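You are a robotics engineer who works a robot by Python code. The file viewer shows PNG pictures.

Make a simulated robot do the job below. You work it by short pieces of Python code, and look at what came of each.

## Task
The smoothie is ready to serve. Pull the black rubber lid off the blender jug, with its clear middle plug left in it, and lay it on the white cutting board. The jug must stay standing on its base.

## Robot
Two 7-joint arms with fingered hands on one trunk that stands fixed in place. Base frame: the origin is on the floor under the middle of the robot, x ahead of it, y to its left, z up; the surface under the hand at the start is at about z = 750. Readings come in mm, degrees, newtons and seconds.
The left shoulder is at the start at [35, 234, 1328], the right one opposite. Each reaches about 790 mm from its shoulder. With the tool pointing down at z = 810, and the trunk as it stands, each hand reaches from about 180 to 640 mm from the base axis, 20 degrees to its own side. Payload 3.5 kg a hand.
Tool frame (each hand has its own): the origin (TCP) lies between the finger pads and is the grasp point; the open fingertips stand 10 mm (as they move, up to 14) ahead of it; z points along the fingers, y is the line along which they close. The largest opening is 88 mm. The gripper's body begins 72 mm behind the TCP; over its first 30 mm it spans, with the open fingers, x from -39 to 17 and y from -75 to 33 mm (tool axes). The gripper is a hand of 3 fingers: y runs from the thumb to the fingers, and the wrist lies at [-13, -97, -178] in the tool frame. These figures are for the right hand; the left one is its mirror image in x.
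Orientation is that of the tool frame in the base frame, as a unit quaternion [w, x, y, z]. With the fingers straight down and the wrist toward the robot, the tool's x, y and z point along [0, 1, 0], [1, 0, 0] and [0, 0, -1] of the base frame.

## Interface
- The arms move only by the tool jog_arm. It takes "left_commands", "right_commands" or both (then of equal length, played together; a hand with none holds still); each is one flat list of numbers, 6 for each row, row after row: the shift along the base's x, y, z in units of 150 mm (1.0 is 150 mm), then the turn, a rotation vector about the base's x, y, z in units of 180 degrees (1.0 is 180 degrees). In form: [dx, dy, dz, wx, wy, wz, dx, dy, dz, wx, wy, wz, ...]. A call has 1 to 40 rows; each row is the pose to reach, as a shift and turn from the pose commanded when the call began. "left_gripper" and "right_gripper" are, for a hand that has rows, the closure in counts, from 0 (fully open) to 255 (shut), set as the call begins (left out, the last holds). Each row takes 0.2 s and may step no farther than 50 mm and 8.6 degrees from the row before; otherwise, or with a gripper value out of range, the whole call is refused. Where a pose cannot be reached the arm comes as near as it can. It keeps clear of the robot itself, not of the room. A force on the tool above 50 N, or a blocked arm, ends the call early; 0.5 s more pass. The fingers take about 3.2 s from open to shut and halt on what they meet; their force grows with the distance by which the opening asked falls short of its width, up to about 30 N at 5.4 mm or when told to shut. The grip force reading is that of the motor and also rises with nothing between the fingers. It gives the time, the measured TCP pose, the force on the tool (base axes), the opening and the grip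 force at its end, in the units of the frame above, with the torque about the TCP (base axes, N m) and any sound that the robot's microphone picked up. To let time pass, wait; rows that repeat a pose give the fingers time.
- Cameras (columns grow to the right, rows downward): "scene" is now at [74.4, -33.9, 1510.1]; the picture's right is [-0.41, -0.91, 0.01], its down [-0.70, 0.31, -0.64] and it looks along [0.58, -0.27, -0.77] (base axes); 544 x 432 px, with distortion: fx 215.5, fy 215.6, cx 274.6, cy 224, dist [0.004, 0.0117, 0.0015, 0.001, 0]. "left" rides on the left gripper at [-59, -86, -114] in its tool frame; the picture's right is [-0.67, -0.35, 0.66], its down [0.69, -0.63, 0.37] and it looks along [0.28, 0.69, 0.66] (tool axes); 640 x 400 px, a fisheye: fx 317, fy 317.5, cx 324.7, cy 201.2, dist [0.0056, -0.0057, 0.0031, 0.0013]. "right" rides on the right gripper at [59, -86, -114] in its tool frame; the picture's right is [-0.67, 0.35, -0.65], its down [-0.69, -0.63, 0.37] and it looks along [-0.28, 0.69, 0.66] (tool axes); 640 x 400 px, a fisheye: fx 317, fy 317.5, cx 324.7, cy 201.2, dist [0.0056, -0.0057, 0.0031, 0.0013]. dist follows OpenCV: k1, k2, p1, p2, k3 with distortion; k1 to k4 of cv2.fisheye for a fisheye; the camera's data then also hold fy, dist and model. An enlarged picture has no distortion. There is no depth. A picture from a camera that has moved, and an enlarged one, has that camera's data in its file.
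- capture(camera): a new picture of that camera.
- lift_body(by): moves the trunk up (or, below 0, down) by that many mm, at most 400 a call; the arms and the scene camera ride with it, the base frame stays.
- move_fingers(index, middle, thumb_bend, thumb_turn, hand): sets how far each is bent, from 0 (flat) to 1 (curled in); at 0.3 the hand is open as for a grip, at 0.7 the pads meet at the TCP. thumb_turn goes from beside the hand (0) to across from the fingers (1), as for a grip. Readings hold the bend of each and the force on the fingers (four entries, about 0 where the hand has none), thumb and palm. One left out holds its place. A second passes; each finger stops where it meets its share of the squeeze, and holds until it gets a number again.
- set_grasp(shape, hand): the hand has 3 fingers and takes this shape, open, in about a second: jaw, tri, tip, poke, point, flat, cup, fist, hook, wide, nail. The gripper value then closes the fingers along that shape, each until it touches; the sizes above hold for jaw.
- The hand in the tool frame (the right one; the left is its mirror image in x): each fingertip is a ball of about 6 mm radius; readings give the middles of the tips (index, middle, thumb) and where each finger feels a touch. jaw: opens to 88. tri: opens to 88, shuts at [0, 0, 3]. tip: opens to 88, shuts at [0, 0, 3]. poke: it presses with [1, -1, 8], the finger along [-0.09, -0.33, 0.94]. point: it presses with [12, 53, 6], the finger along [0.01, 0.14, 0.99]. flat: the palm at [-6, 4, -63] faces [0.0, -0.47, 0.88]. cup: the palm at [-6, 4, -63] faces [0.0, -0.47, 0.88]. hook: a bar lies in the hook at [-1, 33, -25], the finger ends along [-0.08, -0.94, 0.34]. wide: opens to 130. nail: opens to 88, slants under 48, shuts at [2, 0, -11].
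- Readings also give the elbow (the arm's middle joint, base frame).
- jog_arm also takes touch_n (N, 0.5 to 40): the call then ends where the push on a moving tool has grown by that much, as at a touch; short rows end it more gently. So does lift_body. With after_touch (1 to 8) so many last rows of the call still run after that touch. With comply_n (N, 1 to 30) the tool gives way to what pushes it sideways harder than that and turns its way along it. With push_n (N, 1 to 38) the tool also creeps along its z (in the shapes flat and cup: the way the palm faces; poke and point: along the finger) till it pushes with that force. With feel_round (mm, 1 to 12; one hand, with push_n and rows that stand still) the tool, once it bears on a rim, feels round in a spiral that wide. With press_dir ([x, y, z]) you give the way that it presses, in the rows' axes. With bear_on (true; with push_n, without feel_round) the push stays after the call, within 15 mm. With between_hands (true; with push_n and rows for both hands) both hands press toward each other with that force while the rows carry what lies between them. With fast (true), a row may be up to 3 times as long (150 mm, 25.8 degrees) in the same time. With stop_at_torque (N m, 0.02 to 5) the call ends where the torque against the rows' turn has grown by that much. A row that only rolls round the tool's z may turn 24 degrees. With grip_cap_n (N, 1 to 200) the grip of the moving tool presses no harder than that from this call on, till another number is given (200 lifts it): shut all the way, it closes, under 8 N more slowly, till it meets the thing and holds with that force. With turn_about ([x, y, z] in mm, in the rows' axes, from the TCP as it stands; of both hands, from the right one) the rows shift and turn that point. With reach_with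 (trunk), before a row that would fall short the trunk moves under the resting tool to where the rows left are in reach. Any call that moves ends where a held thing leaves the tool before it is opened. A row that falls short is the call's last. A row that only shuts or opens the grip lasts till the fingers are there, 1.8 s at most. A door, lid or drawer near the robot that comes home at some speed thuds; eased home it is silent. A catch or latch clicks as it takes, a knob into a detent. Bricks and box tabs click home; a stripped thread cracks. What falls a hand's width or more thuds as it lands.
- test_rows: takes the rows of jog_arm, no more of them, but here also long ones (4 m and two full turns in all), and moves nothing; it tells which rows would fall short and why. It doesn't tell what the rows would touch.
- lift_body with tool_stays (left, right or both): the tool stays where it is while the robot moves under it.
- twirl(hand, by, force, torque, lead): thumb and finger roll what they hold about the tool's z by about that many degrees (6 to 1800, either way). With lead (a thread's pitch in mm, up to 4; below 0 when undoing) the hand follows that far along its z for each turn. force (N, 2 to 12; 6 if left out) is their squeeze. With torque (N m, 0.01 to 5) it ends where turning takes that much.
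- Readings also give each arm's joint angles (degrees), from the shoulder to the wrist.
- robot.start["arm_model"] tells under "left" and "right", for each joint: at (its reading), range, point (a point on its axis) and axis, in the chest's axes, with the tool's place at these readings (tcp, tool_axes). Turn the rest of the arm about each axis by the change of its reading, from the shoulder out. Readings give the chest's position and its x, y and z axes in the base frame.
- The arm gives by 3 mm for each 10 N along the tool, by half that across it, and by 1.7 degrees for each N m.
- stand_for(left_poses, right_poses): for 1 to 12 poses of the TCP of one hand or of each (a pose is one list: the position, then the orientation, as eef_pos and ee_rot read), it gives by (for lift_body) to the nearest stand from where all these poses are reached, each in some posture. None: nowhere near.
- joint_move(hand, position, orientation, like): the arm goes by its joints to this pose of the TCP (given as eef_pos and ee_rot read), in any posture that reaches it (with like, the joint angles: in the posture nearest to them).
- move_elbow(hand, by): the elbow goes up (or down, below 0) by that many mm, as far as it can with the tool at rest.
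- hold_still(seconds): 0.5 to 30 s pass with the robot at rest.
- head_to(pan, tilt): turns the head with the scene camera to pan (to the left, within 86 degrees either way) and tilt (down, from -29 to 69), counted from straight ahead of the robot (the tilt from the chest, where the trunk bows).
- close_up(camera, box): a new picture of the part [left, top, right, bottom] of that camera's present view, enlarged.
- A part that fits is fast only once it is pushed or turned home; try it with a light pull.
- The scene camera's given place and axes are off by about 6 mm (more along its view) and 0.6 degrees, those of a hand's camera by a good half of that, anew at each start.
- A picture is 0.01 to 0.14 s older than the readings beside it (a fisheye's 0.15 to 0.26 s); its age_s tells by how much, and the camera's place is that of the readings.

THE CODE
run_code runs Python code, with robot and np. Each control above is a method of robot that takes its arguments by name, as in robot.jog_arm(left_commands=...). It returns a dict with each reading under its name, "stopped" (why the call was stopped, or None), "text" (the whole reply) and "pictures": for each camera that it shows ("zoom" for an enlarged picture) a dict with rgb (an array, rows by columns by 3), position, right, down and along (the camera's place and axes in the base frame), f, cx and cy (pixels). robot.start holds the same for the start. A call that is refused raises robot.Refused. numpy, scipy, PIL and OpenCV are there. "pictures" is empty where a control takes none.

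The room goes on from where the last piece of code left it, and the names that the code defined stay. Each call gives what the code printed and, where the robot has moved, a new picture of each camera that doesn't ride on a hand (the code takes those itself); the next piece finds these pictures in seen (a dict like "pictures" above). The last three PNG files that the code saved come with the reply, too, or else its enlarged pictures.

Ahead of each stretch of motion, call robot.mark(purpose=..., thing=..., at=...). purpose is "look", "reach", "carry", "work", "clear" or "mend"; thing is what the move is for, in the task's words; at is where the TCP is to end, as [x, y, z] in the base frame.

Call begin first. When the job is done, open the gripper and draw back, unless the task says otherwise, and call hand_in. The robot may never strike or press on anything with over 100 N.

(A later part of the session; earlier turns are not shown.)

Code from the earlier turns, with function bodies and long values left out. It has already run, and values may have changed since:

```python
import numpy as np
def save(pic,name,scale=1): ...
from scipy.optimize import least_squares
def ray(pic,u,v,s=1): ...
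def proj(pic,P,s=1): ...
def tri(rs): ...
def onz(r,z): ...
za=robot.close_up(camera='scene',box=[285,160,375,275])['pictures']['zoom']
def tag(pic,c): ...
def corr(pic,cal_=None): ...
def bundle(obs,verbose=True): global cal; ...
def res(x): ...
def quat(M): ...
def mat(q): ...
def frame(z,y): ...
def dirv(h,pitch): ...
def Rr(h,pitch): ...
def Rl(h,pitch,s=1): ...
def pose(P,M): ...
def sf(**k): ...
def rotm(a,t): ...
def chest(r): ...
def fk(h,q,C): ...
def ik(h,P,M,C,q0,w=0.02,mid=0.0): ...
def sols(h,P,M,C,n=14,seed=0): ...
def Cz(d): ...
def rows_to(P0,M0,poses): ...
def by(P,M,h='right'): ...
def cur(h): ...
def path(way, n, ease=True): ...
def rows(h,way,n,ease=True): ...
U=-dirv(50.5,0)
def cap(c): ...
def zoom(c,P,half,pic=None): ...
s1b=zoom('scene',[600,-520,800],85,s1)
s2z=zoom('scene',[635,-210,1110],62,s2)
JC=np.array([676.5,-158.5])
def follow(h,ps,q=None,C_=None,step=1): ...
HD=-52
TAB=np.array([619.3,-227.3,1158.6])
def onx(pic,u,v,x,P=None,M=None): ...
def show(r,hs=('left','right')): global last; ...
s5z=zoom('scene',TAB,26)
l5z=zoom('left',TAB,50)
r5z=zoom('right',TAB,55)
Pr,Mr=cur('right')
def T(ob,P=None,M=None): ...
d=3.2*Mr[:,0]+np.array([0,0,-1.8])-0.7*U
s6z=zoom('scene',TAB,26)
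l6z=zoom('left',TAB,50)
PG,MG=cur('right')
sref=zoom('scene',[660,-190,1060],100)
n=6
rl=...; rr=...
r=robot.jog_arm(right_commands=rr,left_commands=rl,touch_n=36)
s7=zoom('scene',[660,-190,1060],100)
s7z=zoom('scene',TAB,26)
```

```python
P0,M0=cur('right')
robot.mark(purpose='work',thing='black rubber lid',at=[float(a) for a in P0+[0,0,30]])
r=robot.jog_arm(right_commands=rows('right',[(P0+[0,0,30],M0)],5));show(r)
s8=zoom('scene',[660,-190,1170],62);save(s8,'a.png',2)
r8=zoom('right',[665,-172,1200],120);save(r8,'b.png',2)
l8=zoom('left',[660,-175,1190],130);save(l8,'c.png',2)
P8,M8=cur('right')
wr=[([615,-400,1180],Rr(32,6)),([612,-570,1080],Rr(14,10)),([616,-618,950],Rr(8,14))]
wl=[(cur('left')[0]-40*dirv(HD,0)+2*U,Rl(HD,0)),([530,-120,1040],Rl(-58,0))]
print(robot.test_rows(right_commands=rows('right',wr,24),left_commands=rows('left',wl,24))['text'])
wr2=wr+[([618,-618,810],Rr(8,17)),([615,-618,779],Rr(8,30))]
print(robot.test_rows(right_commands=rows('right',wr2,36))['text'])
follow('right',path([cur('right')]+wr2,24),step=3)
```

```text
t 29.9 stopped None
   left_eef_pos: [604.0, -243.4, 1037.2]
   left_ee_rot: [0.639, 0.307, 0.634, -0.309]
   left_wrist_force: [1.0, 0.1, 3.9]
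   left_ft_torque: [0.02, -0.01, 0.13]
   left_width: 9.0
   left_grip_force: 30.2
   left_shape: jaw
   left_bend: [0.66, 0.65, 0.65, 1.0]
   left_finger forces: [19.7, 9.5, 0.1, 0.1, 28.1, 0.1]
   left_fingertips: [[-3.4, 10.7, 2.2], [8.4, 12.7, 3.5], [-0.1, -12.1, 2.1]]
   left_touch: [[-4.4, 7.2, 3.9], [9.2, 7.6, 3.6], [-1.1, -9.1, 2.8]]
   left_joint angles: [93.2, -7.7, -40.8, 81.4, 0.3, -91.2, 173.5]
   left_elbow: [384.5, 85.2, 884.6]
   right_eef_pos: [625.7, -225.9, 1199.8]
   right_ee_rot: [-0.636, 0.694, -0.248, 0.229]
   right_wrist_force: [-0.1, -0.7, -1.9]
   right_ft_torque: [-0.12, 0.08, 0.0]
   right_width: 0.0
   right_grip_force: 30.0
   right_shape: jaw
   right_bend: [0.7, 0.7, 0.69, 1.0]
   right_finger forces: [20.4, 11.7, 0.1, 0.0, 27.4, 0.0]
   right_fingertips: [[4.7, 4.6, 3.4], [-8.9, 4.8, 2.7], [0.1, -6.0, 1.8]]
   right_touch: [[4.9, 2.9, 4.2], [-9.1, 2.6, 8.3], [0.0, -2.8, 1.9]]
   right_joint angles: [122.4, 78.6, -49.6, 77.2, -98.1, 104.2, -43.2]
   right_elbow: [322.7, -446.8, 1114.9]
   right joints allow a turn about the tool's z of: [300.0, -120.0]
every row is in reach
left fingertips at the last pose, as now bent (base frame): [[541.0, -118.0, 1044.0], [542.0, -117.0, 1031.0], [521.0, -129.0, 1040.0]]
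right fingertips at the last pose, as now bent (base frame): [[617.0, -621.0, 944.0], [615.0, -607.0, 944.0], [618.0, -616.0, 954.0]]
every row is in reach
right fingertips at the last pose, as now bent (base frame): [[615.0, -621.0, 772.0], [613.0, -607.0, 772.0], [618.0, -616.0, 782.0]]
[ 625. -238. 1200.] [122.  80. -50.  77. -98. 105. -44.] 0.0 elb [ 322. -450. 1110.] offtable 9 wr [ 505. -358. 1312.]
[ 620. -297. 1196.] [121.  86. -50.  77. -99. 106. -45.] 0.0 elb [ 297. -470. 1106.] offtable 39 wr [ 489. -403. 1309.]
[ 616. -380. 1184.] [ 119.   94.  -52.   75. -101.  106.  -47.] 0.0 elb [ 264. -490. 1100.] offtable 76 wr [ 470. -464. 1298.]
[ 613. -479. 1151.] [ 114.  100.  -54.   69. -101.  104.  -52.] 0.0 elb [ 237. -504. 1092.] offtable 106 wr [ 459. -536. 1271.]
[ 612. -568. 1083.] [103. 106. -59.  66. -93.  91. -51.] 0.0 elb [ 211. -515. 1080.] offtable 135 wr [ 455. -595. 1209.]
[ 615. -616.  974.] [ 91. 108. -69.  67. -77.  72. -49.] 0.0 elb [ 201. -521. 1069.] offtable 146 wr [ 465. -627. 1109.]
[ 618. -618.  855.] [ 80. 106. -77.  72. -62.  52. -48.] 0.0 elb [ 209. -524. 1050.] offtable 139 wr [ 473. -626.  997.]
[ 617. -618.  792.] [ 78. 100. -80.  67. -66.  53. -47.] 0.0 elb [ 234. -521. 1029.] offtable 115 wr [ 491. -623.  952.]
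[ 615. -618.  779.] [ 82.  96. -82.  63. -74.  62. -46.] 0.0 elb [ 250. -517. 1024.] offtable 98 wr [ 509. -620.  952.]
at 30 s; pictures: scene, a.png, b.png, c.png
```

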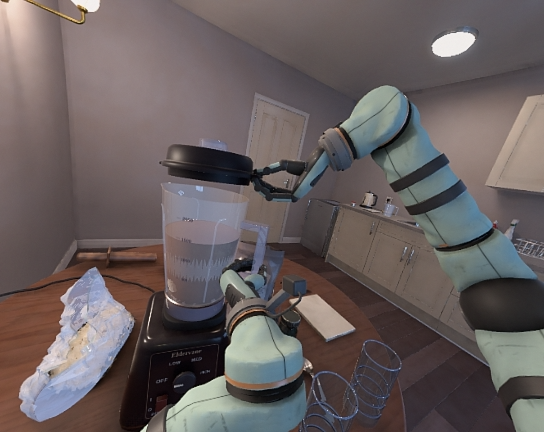

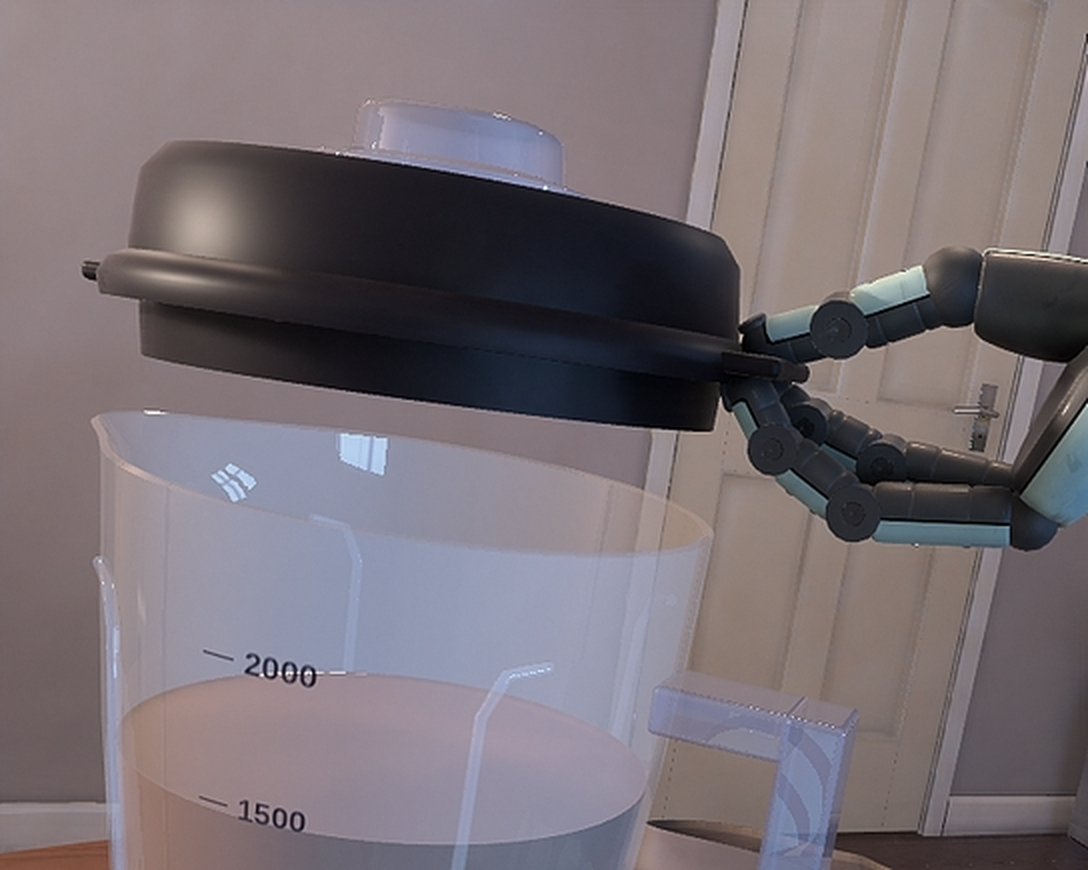

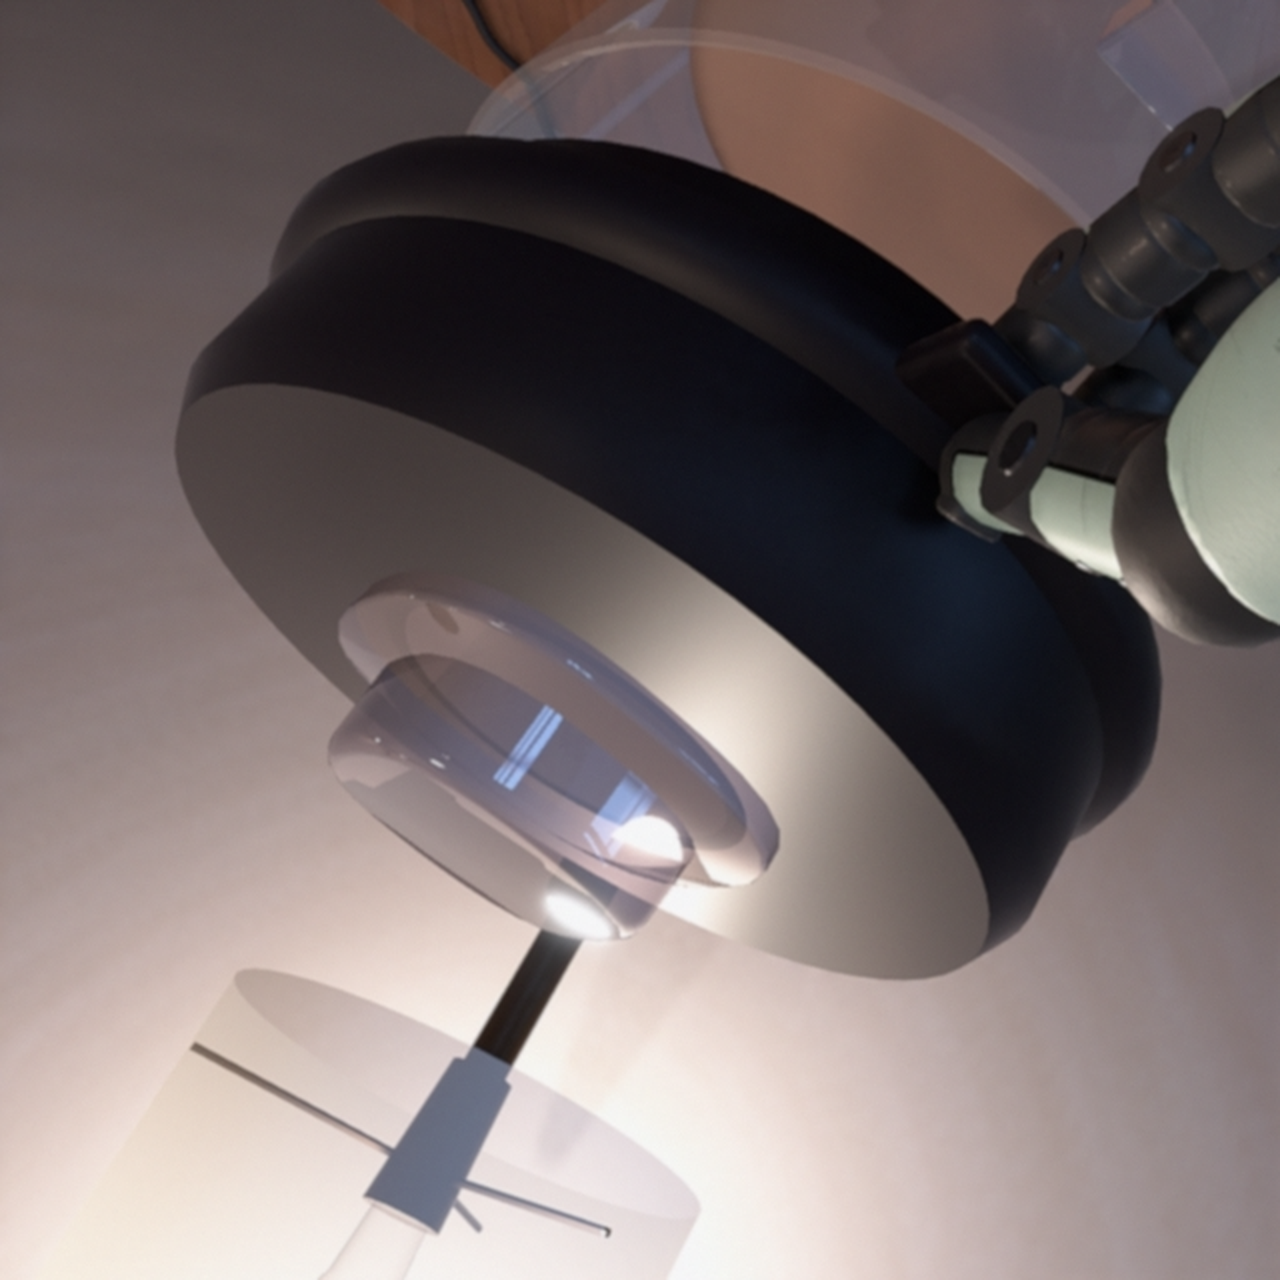

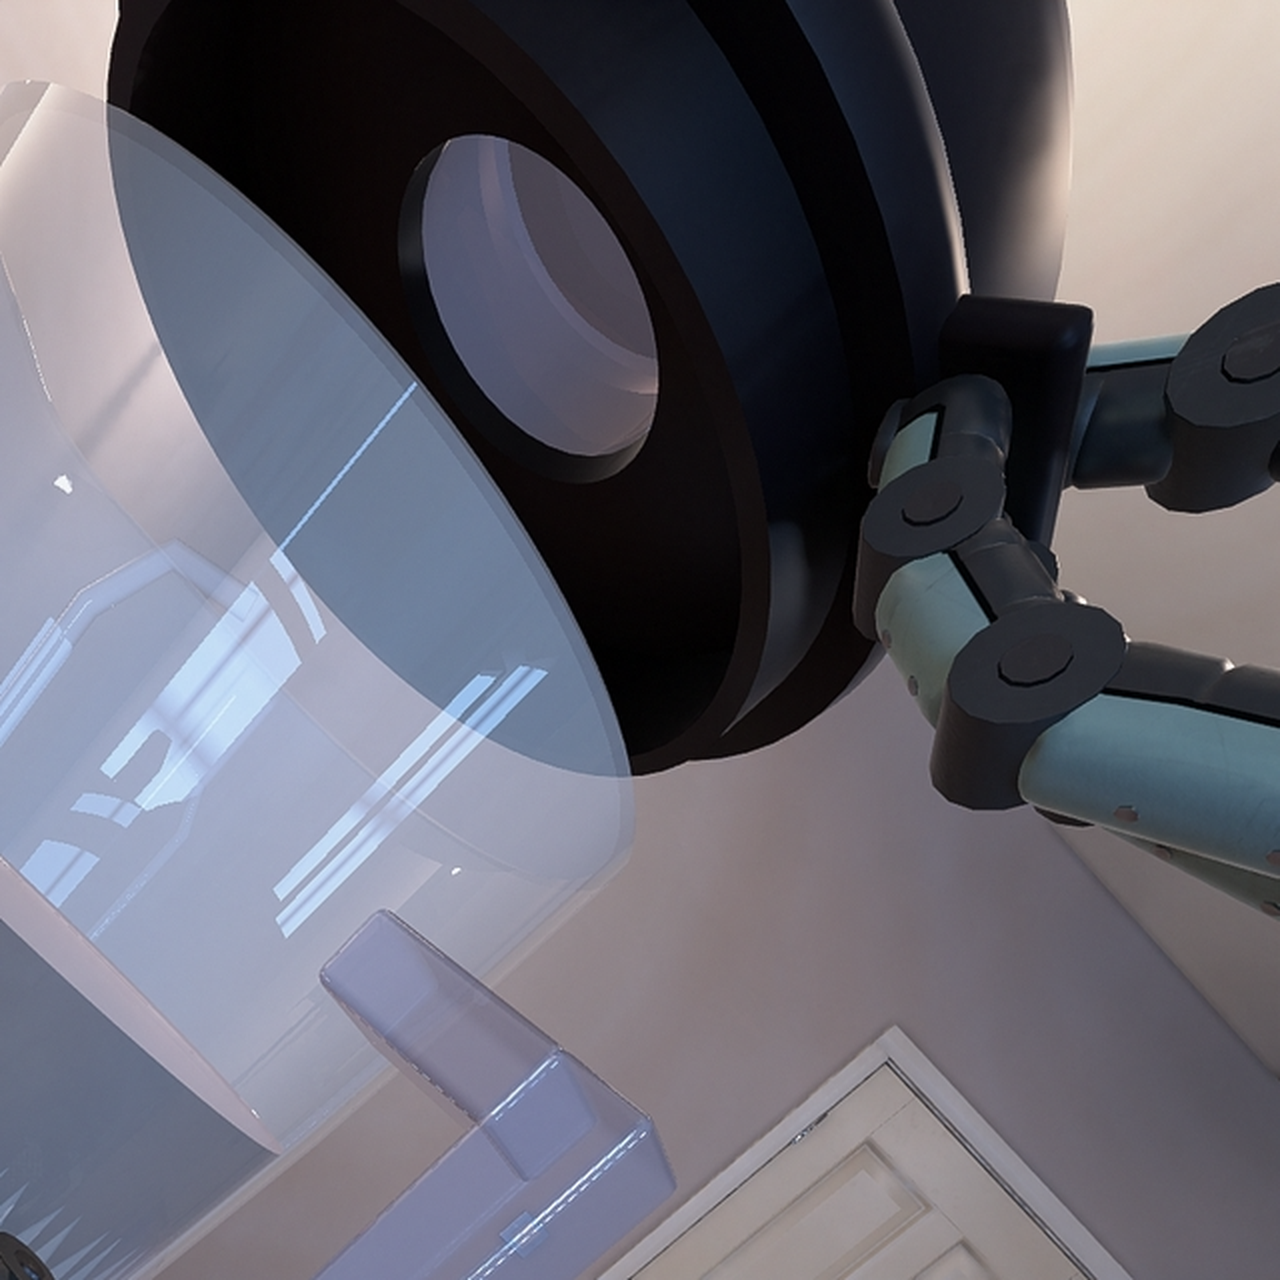

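```python
PLc,MLc=cur('left')
wr=[([614,-390,1200],Rr(33,5)),([610,-565,1095],Rr(15,7)),([614,-617,965],Rr(8,10))]
tang=dirv(-39.5,0)
wl=[(PLc-30*tang+1.5*U,Rl(-53,0)),([530,-120,1040],Rl(-58,0))]
N=24
pl=[(PLc,MLc)]*4+path([(PLc,MLc)]+wl,N-4)
rl=rows_to(PLc,MLc,pl);rr=rows('right',wr,N)
t=robot.test_rows(left_commands=rl,right_commands=rr)['text'];print(t)
if 'every row is in reach' in t:
    robot.mark(purpose='carry',thing='black rubber lid',at=[614,-617,965])
    r=robot.jog_arm(left_commands=rl,right_commands=rr,left_gripper=192);show(r)
    P9,M9=cur('right')
    s9=zoom('scene',[600,-570,900],95);save(s9,'a.png',2)
    R9=cap('right');save(R9,'b.png',2)
    l9=zoom('left',[640,-600,880],130);save(l9,'c.png',1.5)
```

```text
every row is in reach
left fingertips at the last pose, as now bent (base frame): [[541.0, -118.0, 1044.0], [542.0, -117.0, 1031.0], [521.0, -129.0, 1040.0]]
right fingertips at the last pose, as now bent (base frame): [[616.0, -620.0, 959.0], [614.0, -606.0, 959.0], [616.0, -615.0, 970.0]]
t 35.7 stopped None
   left_eef_pos: [528.7, -119.9, 1040.6]
   left_ee_rot: [0.615, 0.345, 0.62, -0.345]
   left_wrist_force: [-0.2, -0.6, 0.2]
   left_ft_torque: [0.02, 0.0, 0.01]
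   left_width: 21.6
   left_grip_force: 0.1
   left_shape: jaw
   left_bend: [0.6, 0.6, 0.6, 1.0]
   left_finger forces: [0.0, 0.0, 0.0, 0.0, 0.0, 0.0]
   left_fingertips: [[-4.7, 16.8, 3.3], [8.7, 16.3, 3.2], [0.2, -17.7, 2.9]]
   left_joint angles: [76.3, 4.1, -36.7, 122.4, 16.0, -106.7, 162.4]
   left_elbow: [379.9, 167.2, 813.7]
   right_eef_pos: [612.1, -615.8, 965.2]
   right_ee_rot: [-0.485, 0.576, -0.505, 0.421]
   right_wrist_force: [0.3, 0.2, -1.9]
   right_ft_torque: [0.01, 0.1, 0.02]
   right_width: 0.0
   right_grip_force: 30.1
   right_shape: jaw
   right_bend: [0.7, 0.7, 0.69, 1.0]
   right_finger forces: [22.1, 12.3, 0.1, 0.0, 27.0, 0.0]
   right_fingertips: [[4.7, 4.6, 3.4], [-8.9, 4.8, 2.7], [0.1, -6.0, 1.8]]
   right_touch: [[5.3, 2.1, 4.5], [-9.8, 2.6, 8.2], [0.0, -3.0, 1.7]]
   right_joint angles: [84.2, 111.1, -66.5, 72.2, -69.6, 62.6, -45.8]
   right_elbow: [182.1, -520.4, 1076.4]
   left joints allow a turn about the tool's z of: [250.0, -20.0]
   right joints allow a turn about the tool's z of: [100.0, -70.0]
at 36 s; pictures: scene, a.png, b.png, c.png
```

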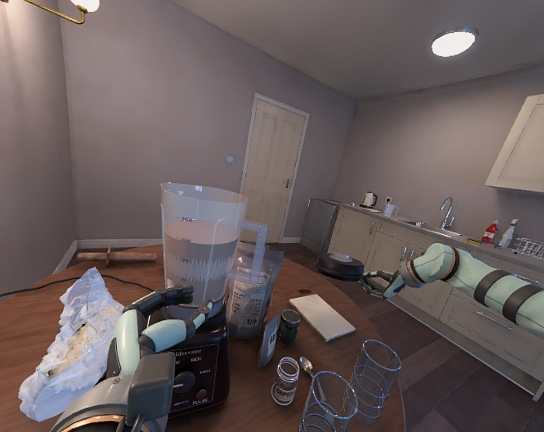

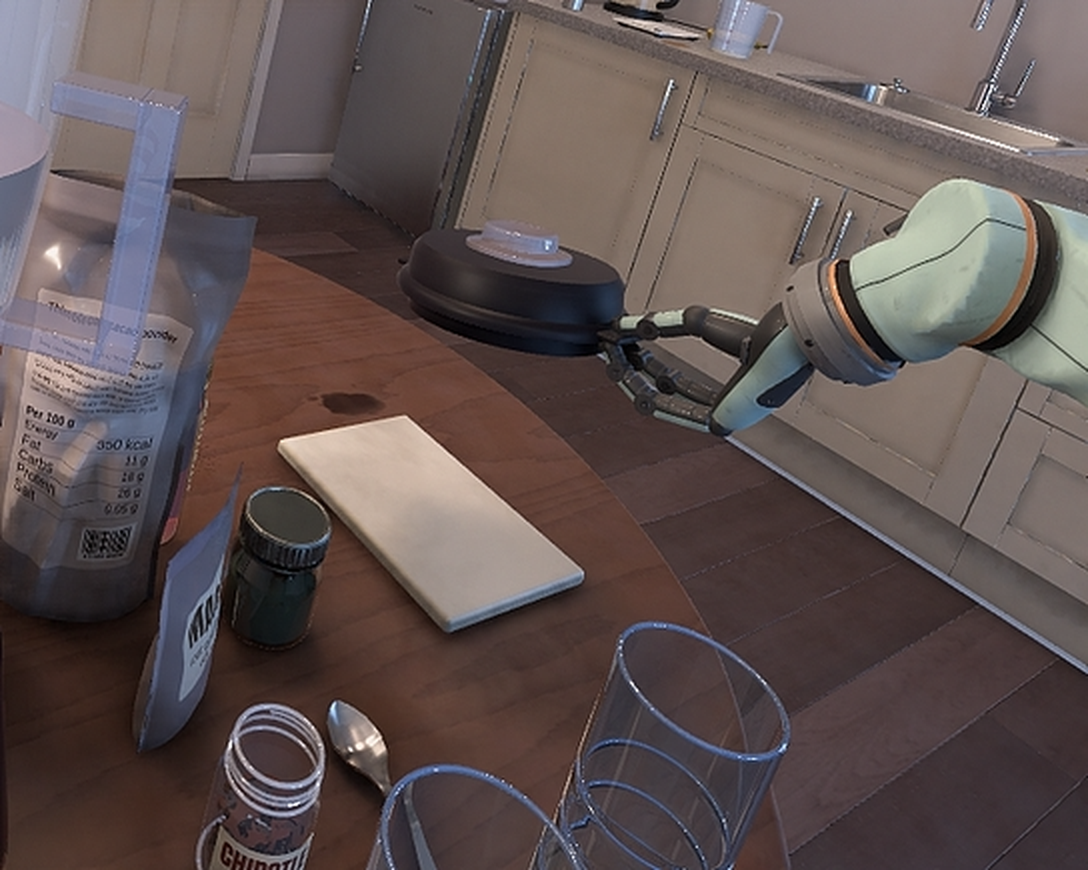

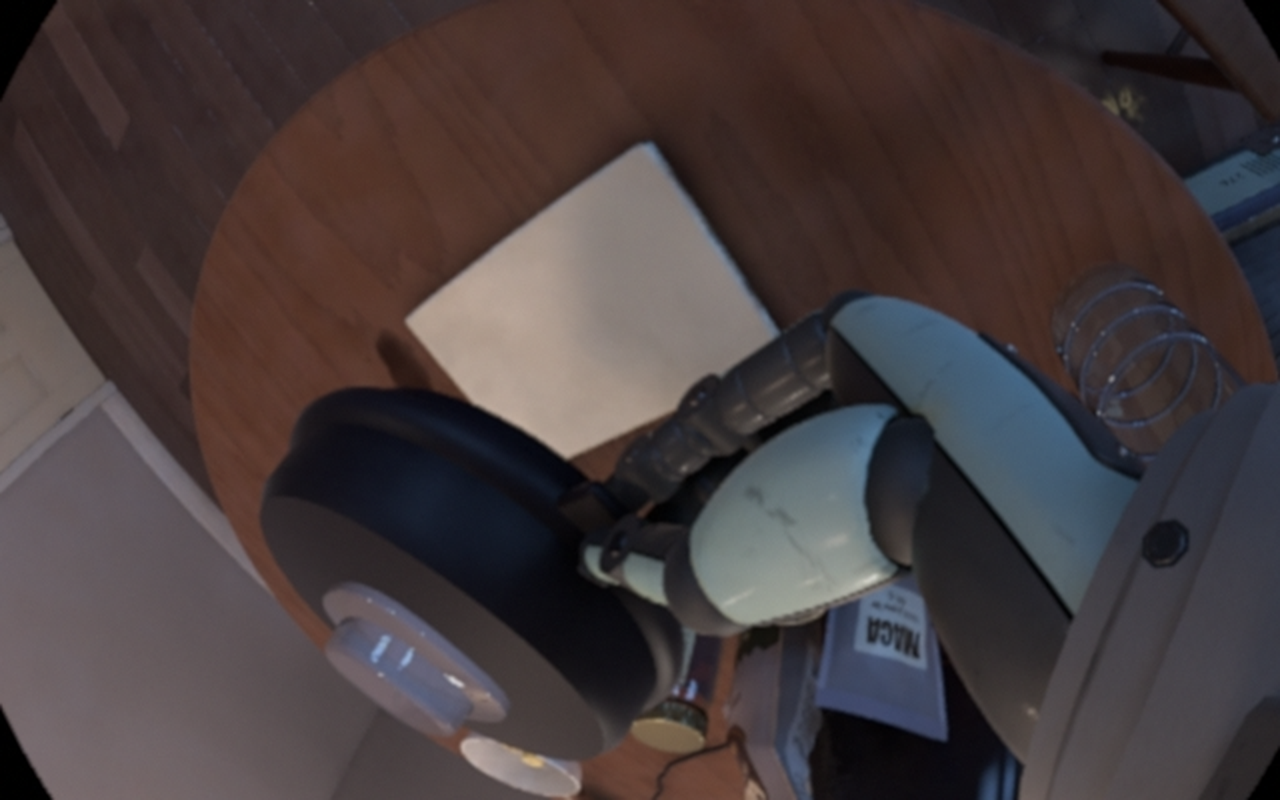

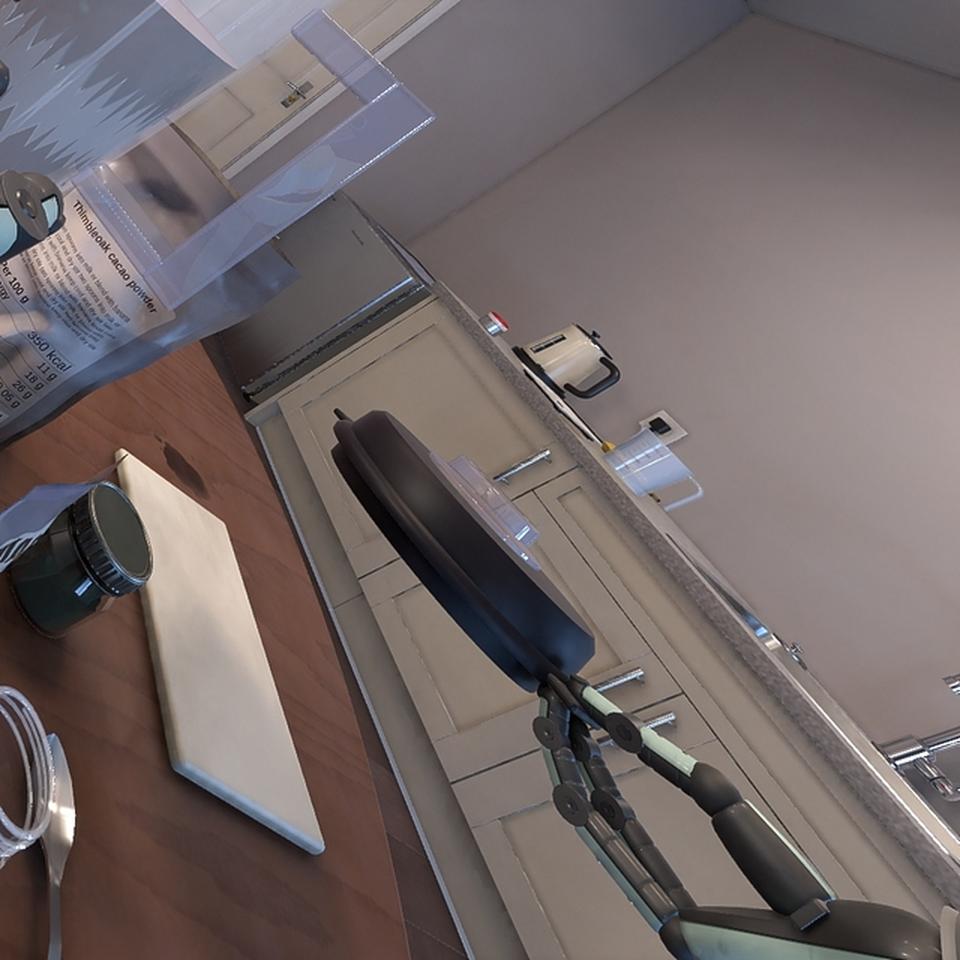

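```python
r9=zoom('right',P9+M9@((np.array([665,-172,1200])-P8)@M8),120);save(r9,'a.png',2)
r9b=zoom('right',[715,-607,762],115);save(r9b,'b.png',2)
s9b=zoom('scene',[700,-607,870],52);save(s9b,'c.png',2)
```

```text
at 36 s; pictures: a.png, b.png, c.png
```

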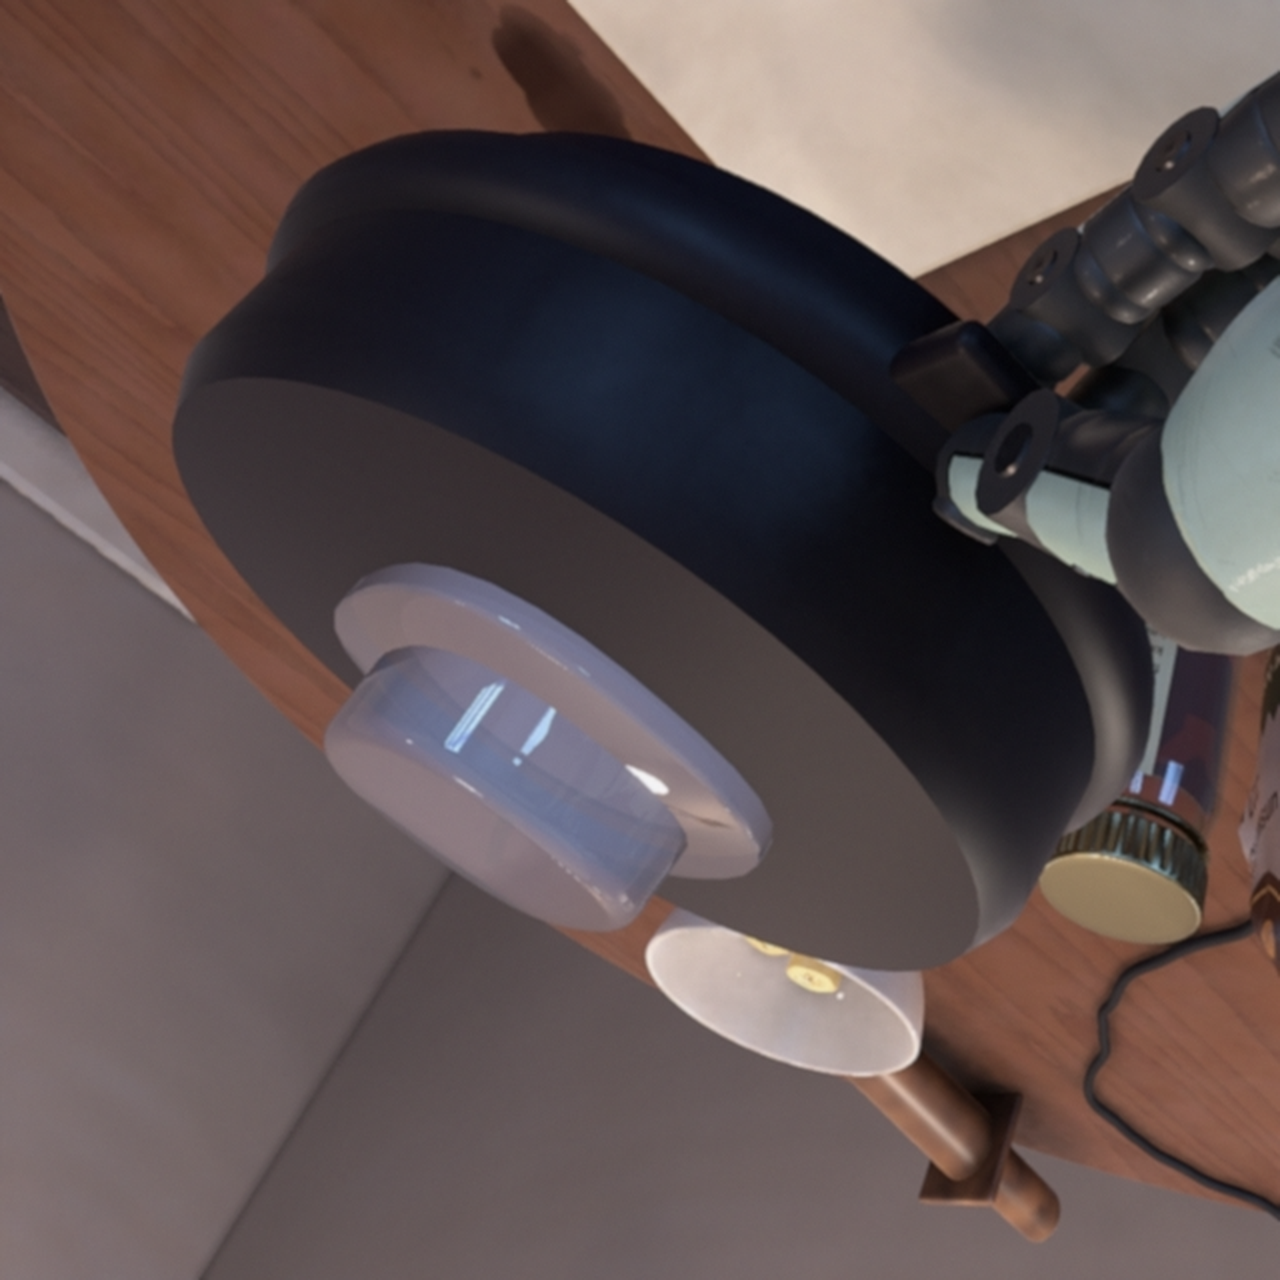

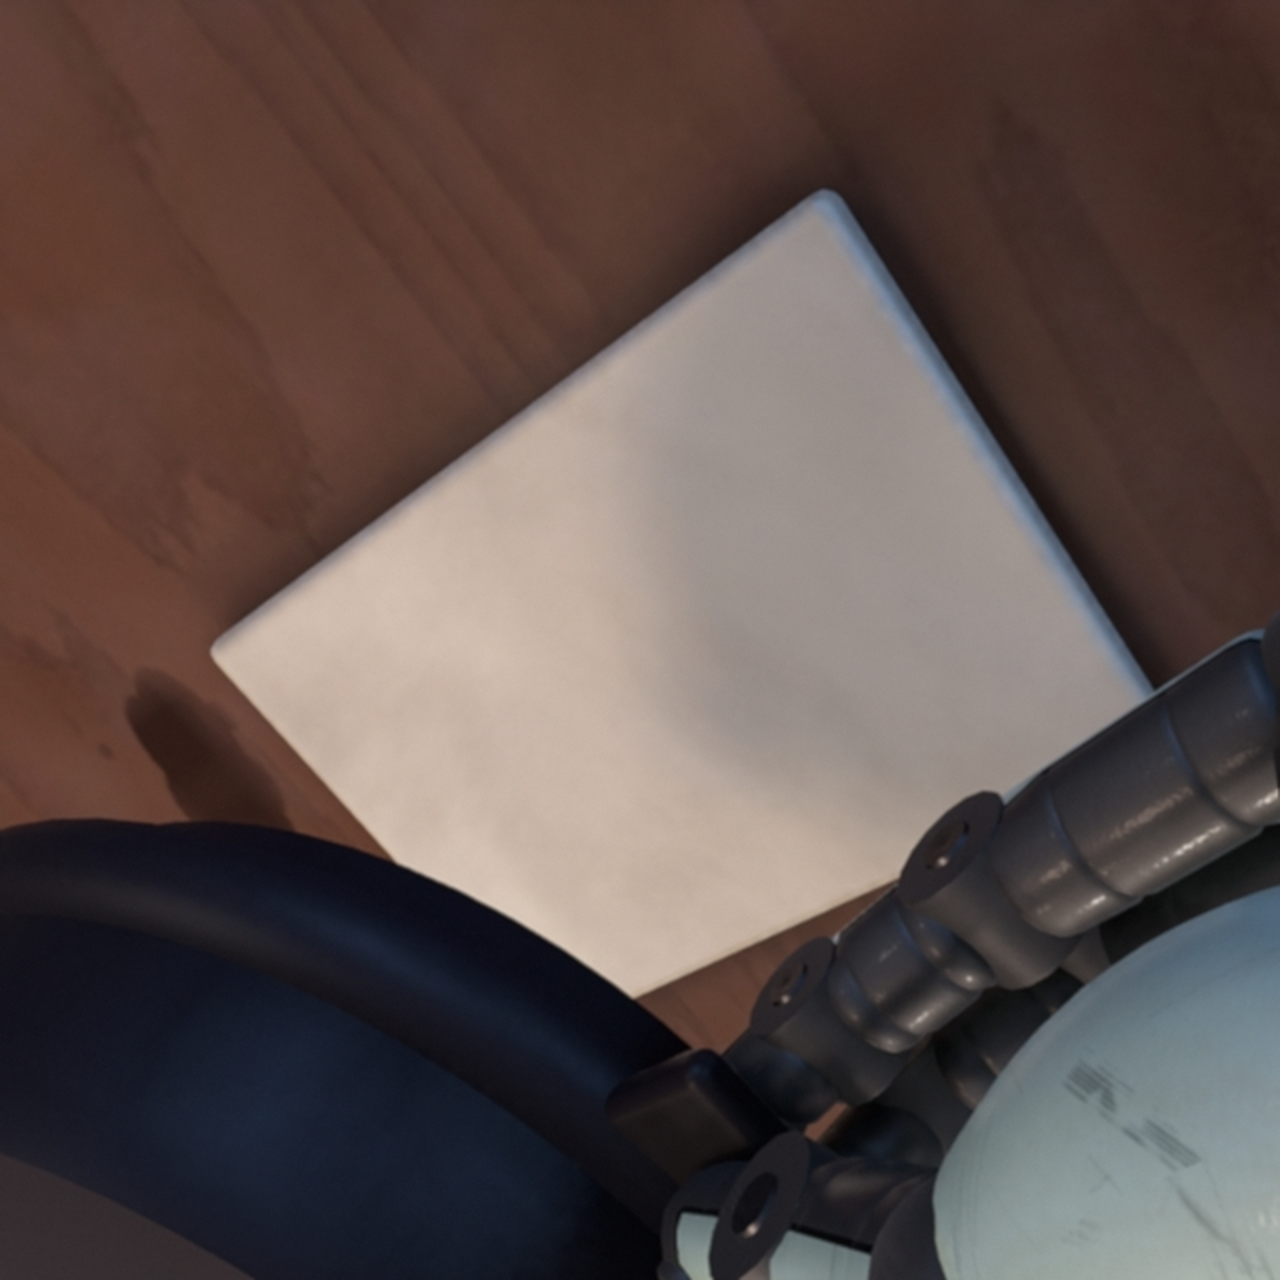

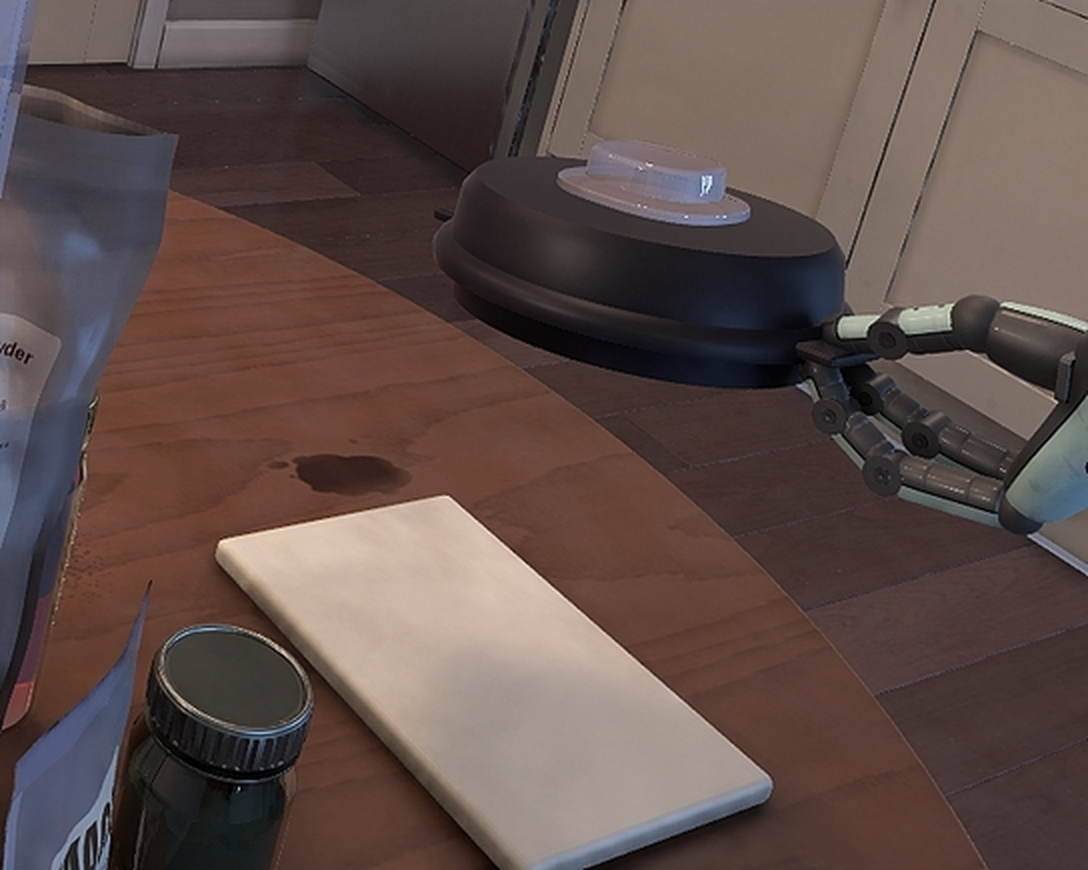

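```python
def fitlid(obs_,c0,rad=None):
    def f(x):
        n=np.array([x[3],x[4],1.]);n/=np.linalg.norm(n);out=[]
        a=np.cross(n,[0,1,0]);a/=np.linalg.norm(a);b=np.cross(n,a)
        th=np.linspace(0,2*np.pi,3000)
        Cc=x[:3]+(rad or x[5])*(np.outer(np.cos(th),a)+np.outer(np.sin(th),b))
        for pic,uvs,w in obs_:
            uv=proj(corr(pic),Cc,2)
            for q in uvs:
                i=min(np.argmin(((uv-q)**2).sum(1)),len(uv)-2);t=uv[i+1]-uv[i];t/=np.linalg.norm(t);d=q-uv[i]
                out.append(w*(t[0]*d[1]-t[1]*d[0]))
        out.append(0.3*(x[5]-66))
        return np.array(out)
    o=least_squares(f,[*c0,0.1,0,66],x_scale=[1,1,1,.01,.01,1])
    n=np.array([o.x[3],o.x[4],1.]);return o.x[:3],n/np.linalg.norm(n),o.x[5],o.fun.round(1)
ob=[(r9,[(173,440),(195,390),(260,378),(400,410),(600,513),(800,667),(930,812),(978,915),(950,962),(900,971),(750,935),(300,645),(220,543)],1),
    (s9b,[(474,175),(500,160),(550,156),(520,208),(600,236),(700,254),(790,257),(835,243),(800,213),(750,194)],1.0)]
c,n,rad,e=fitlid(ob,[702,-604,982]);print(c,n,rad,e,np.degrees(np.arccos(n[2])))
cm=c-29*n
print('lid mid-plane centre',cm,'tool',((cm-P9)@M9).round(1),'n tool',(n@M9).round(3))
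print('NR',T([(r9b,822,200),(s9b,771,779),(za,698,327),(s1b,736,423)],P9,M9))
print('FR',T([(r9b,211,654),(s9b,446,495),(za,531,152),(s1b,555,198)],P9,M9))
for uv in [(822,196),(211,652),(640,998),(880,889),(1140,690)]: print(onz(ray(corr(r9b),*uv,2),761).round(1))
# skirt radius and depth from the picture on the jug
for uv in [(50,255),(610,335),(300,337),(150,305),(500,350)]:
    print([round(float(np.linalg.norm(onz(ray(corr(s2z),*uv,2),z)[:2]-JC)),1) for z in (1142,1144,1146)])
```

```text
[ 702.55016563 -606.05479613  979.17950328] [ 0.17972894 -0.0373002   0.98300875] 66.35916329619437 [-1.1 -0.2 -0.3  2.4  1.4 -2.7 -4.7  1.   0.9 -0.1 -1.4  4.1 -2.1 -1.3
 -0.5  2.6  2.   5.2  4.3  1.6  2.2  0.9  1.2  0.1] 10.57711309667973
lid mid-plane centre [ 697.33802637 -604.97309039  950.67224952] tool [ 0.8 -0.7 87.1] n tool [ 0.056 -0.998 -0.001]
NR (array([ 622.2, -676.5,  761. ]), array([ 62.5, 200.5,  37.4]), [0.8, 0.6, 0.2, 0.6])
FR (array([ 818.5, -676.8,  760.3]), array([ 89.3, 167.1, 229. ]), [0.3, 1.0, 0.5, 1.2])
[ 621.  -677.4  761. ]
[ 817.7 -677.4  761. ]
[ 786.2 -538.6  761. ]
[ 704.1 -538.5  761. ]
[ 620.9 -556.3  761. ]
[68.0, 70.0, 73.2]
[71.5, 74.1, 77.8]
[70.9, 79.1, 87.3]
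[69.9, 76.7, 83.8]
[69.2, 76.2, 83.5]
at 36 s; pictures: none, as the robot has not moved
```

```python
H=8;Dv=dirv(H,0)
LC=np.array([704.5,-607.3,761.])
far=LC+69.5*Dv
def tcp_at(tilt):
    t=np.radians(tilt)
    return far-(155.5*np.cos(t)-17.5*np.sin(t))*Dv+np.array([0,0,155.5*np.sin(t)+17.5*np.cos(t)])
PA=tcp_at(13.6);print(PA,tcp_at(0))
robot.mark(purpose='carry',thing='black rubber lid',at=[float(a) for a in tcp_at(0)])
Pc,Mc=np.array([613.,-616.4,965.1]),M9
ps=path([(Pc,Mc),(PA+[0,0,7],Rr(H,14))],10)+[(PA+[0,0,3],Rr(H,14)),(PA,Rr(H,14))]
r=robot.jog_arm(right_commands=rows_to(Pc,Mc,ps));show(r,['right'])
s10=zoom('scene',[600,-570,830],75);save(s10,'a.png',2)
R10=cap('right');save(R10,'b.png',2)
l10=zoom('left',[680,-607,790],55);save(l10,'c.png',1.5)
```

```text
[ 627.72951886 -618.0893875   814.5739161 ] [ 619.33694609 -619.26888668  778.5       ]
t 38.4 stopped None
   right_eef_pos: [628.4, -615.1, 814.5]
   right_ee_rot: [-0.465, 0.597, -0.514, 0.404]
   right_wrist_force: [0.0, -0.1, -1.5]
   right_ft_torque: [-0.04, 0.12, -0.02]
   right_width: 0.0
   right_grip_force: 30.6
   right_shape: jaw
   right_bend: [0.7, 0.7, 0.69, 1.0]
   right_finger forces: [22.3, 12.2, 0.0, 0.2, 26.9, 0.0]
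   right_fingertips: [[4.7, 4.6, 3.4], [-8.9, 4.8, 2.7], [0.1, -6.0, 1.8]]
   right_touch: [[5.3, 1.8, 4.3], [-9.8, 3.1, 7.6], [0.5, -2.7, 2.2]]
   right_joint angles: [77.3, 102.4, -80.2, 70.6, -54.3, 43.0, -50.5]
   right_elbow: [217.5, -520.9, 1036.7]
   right joints allow a turn about the tool's z of: [50.0, -30.0]
at 38 s; pictures: scene, a.png, b.png, c.png
```

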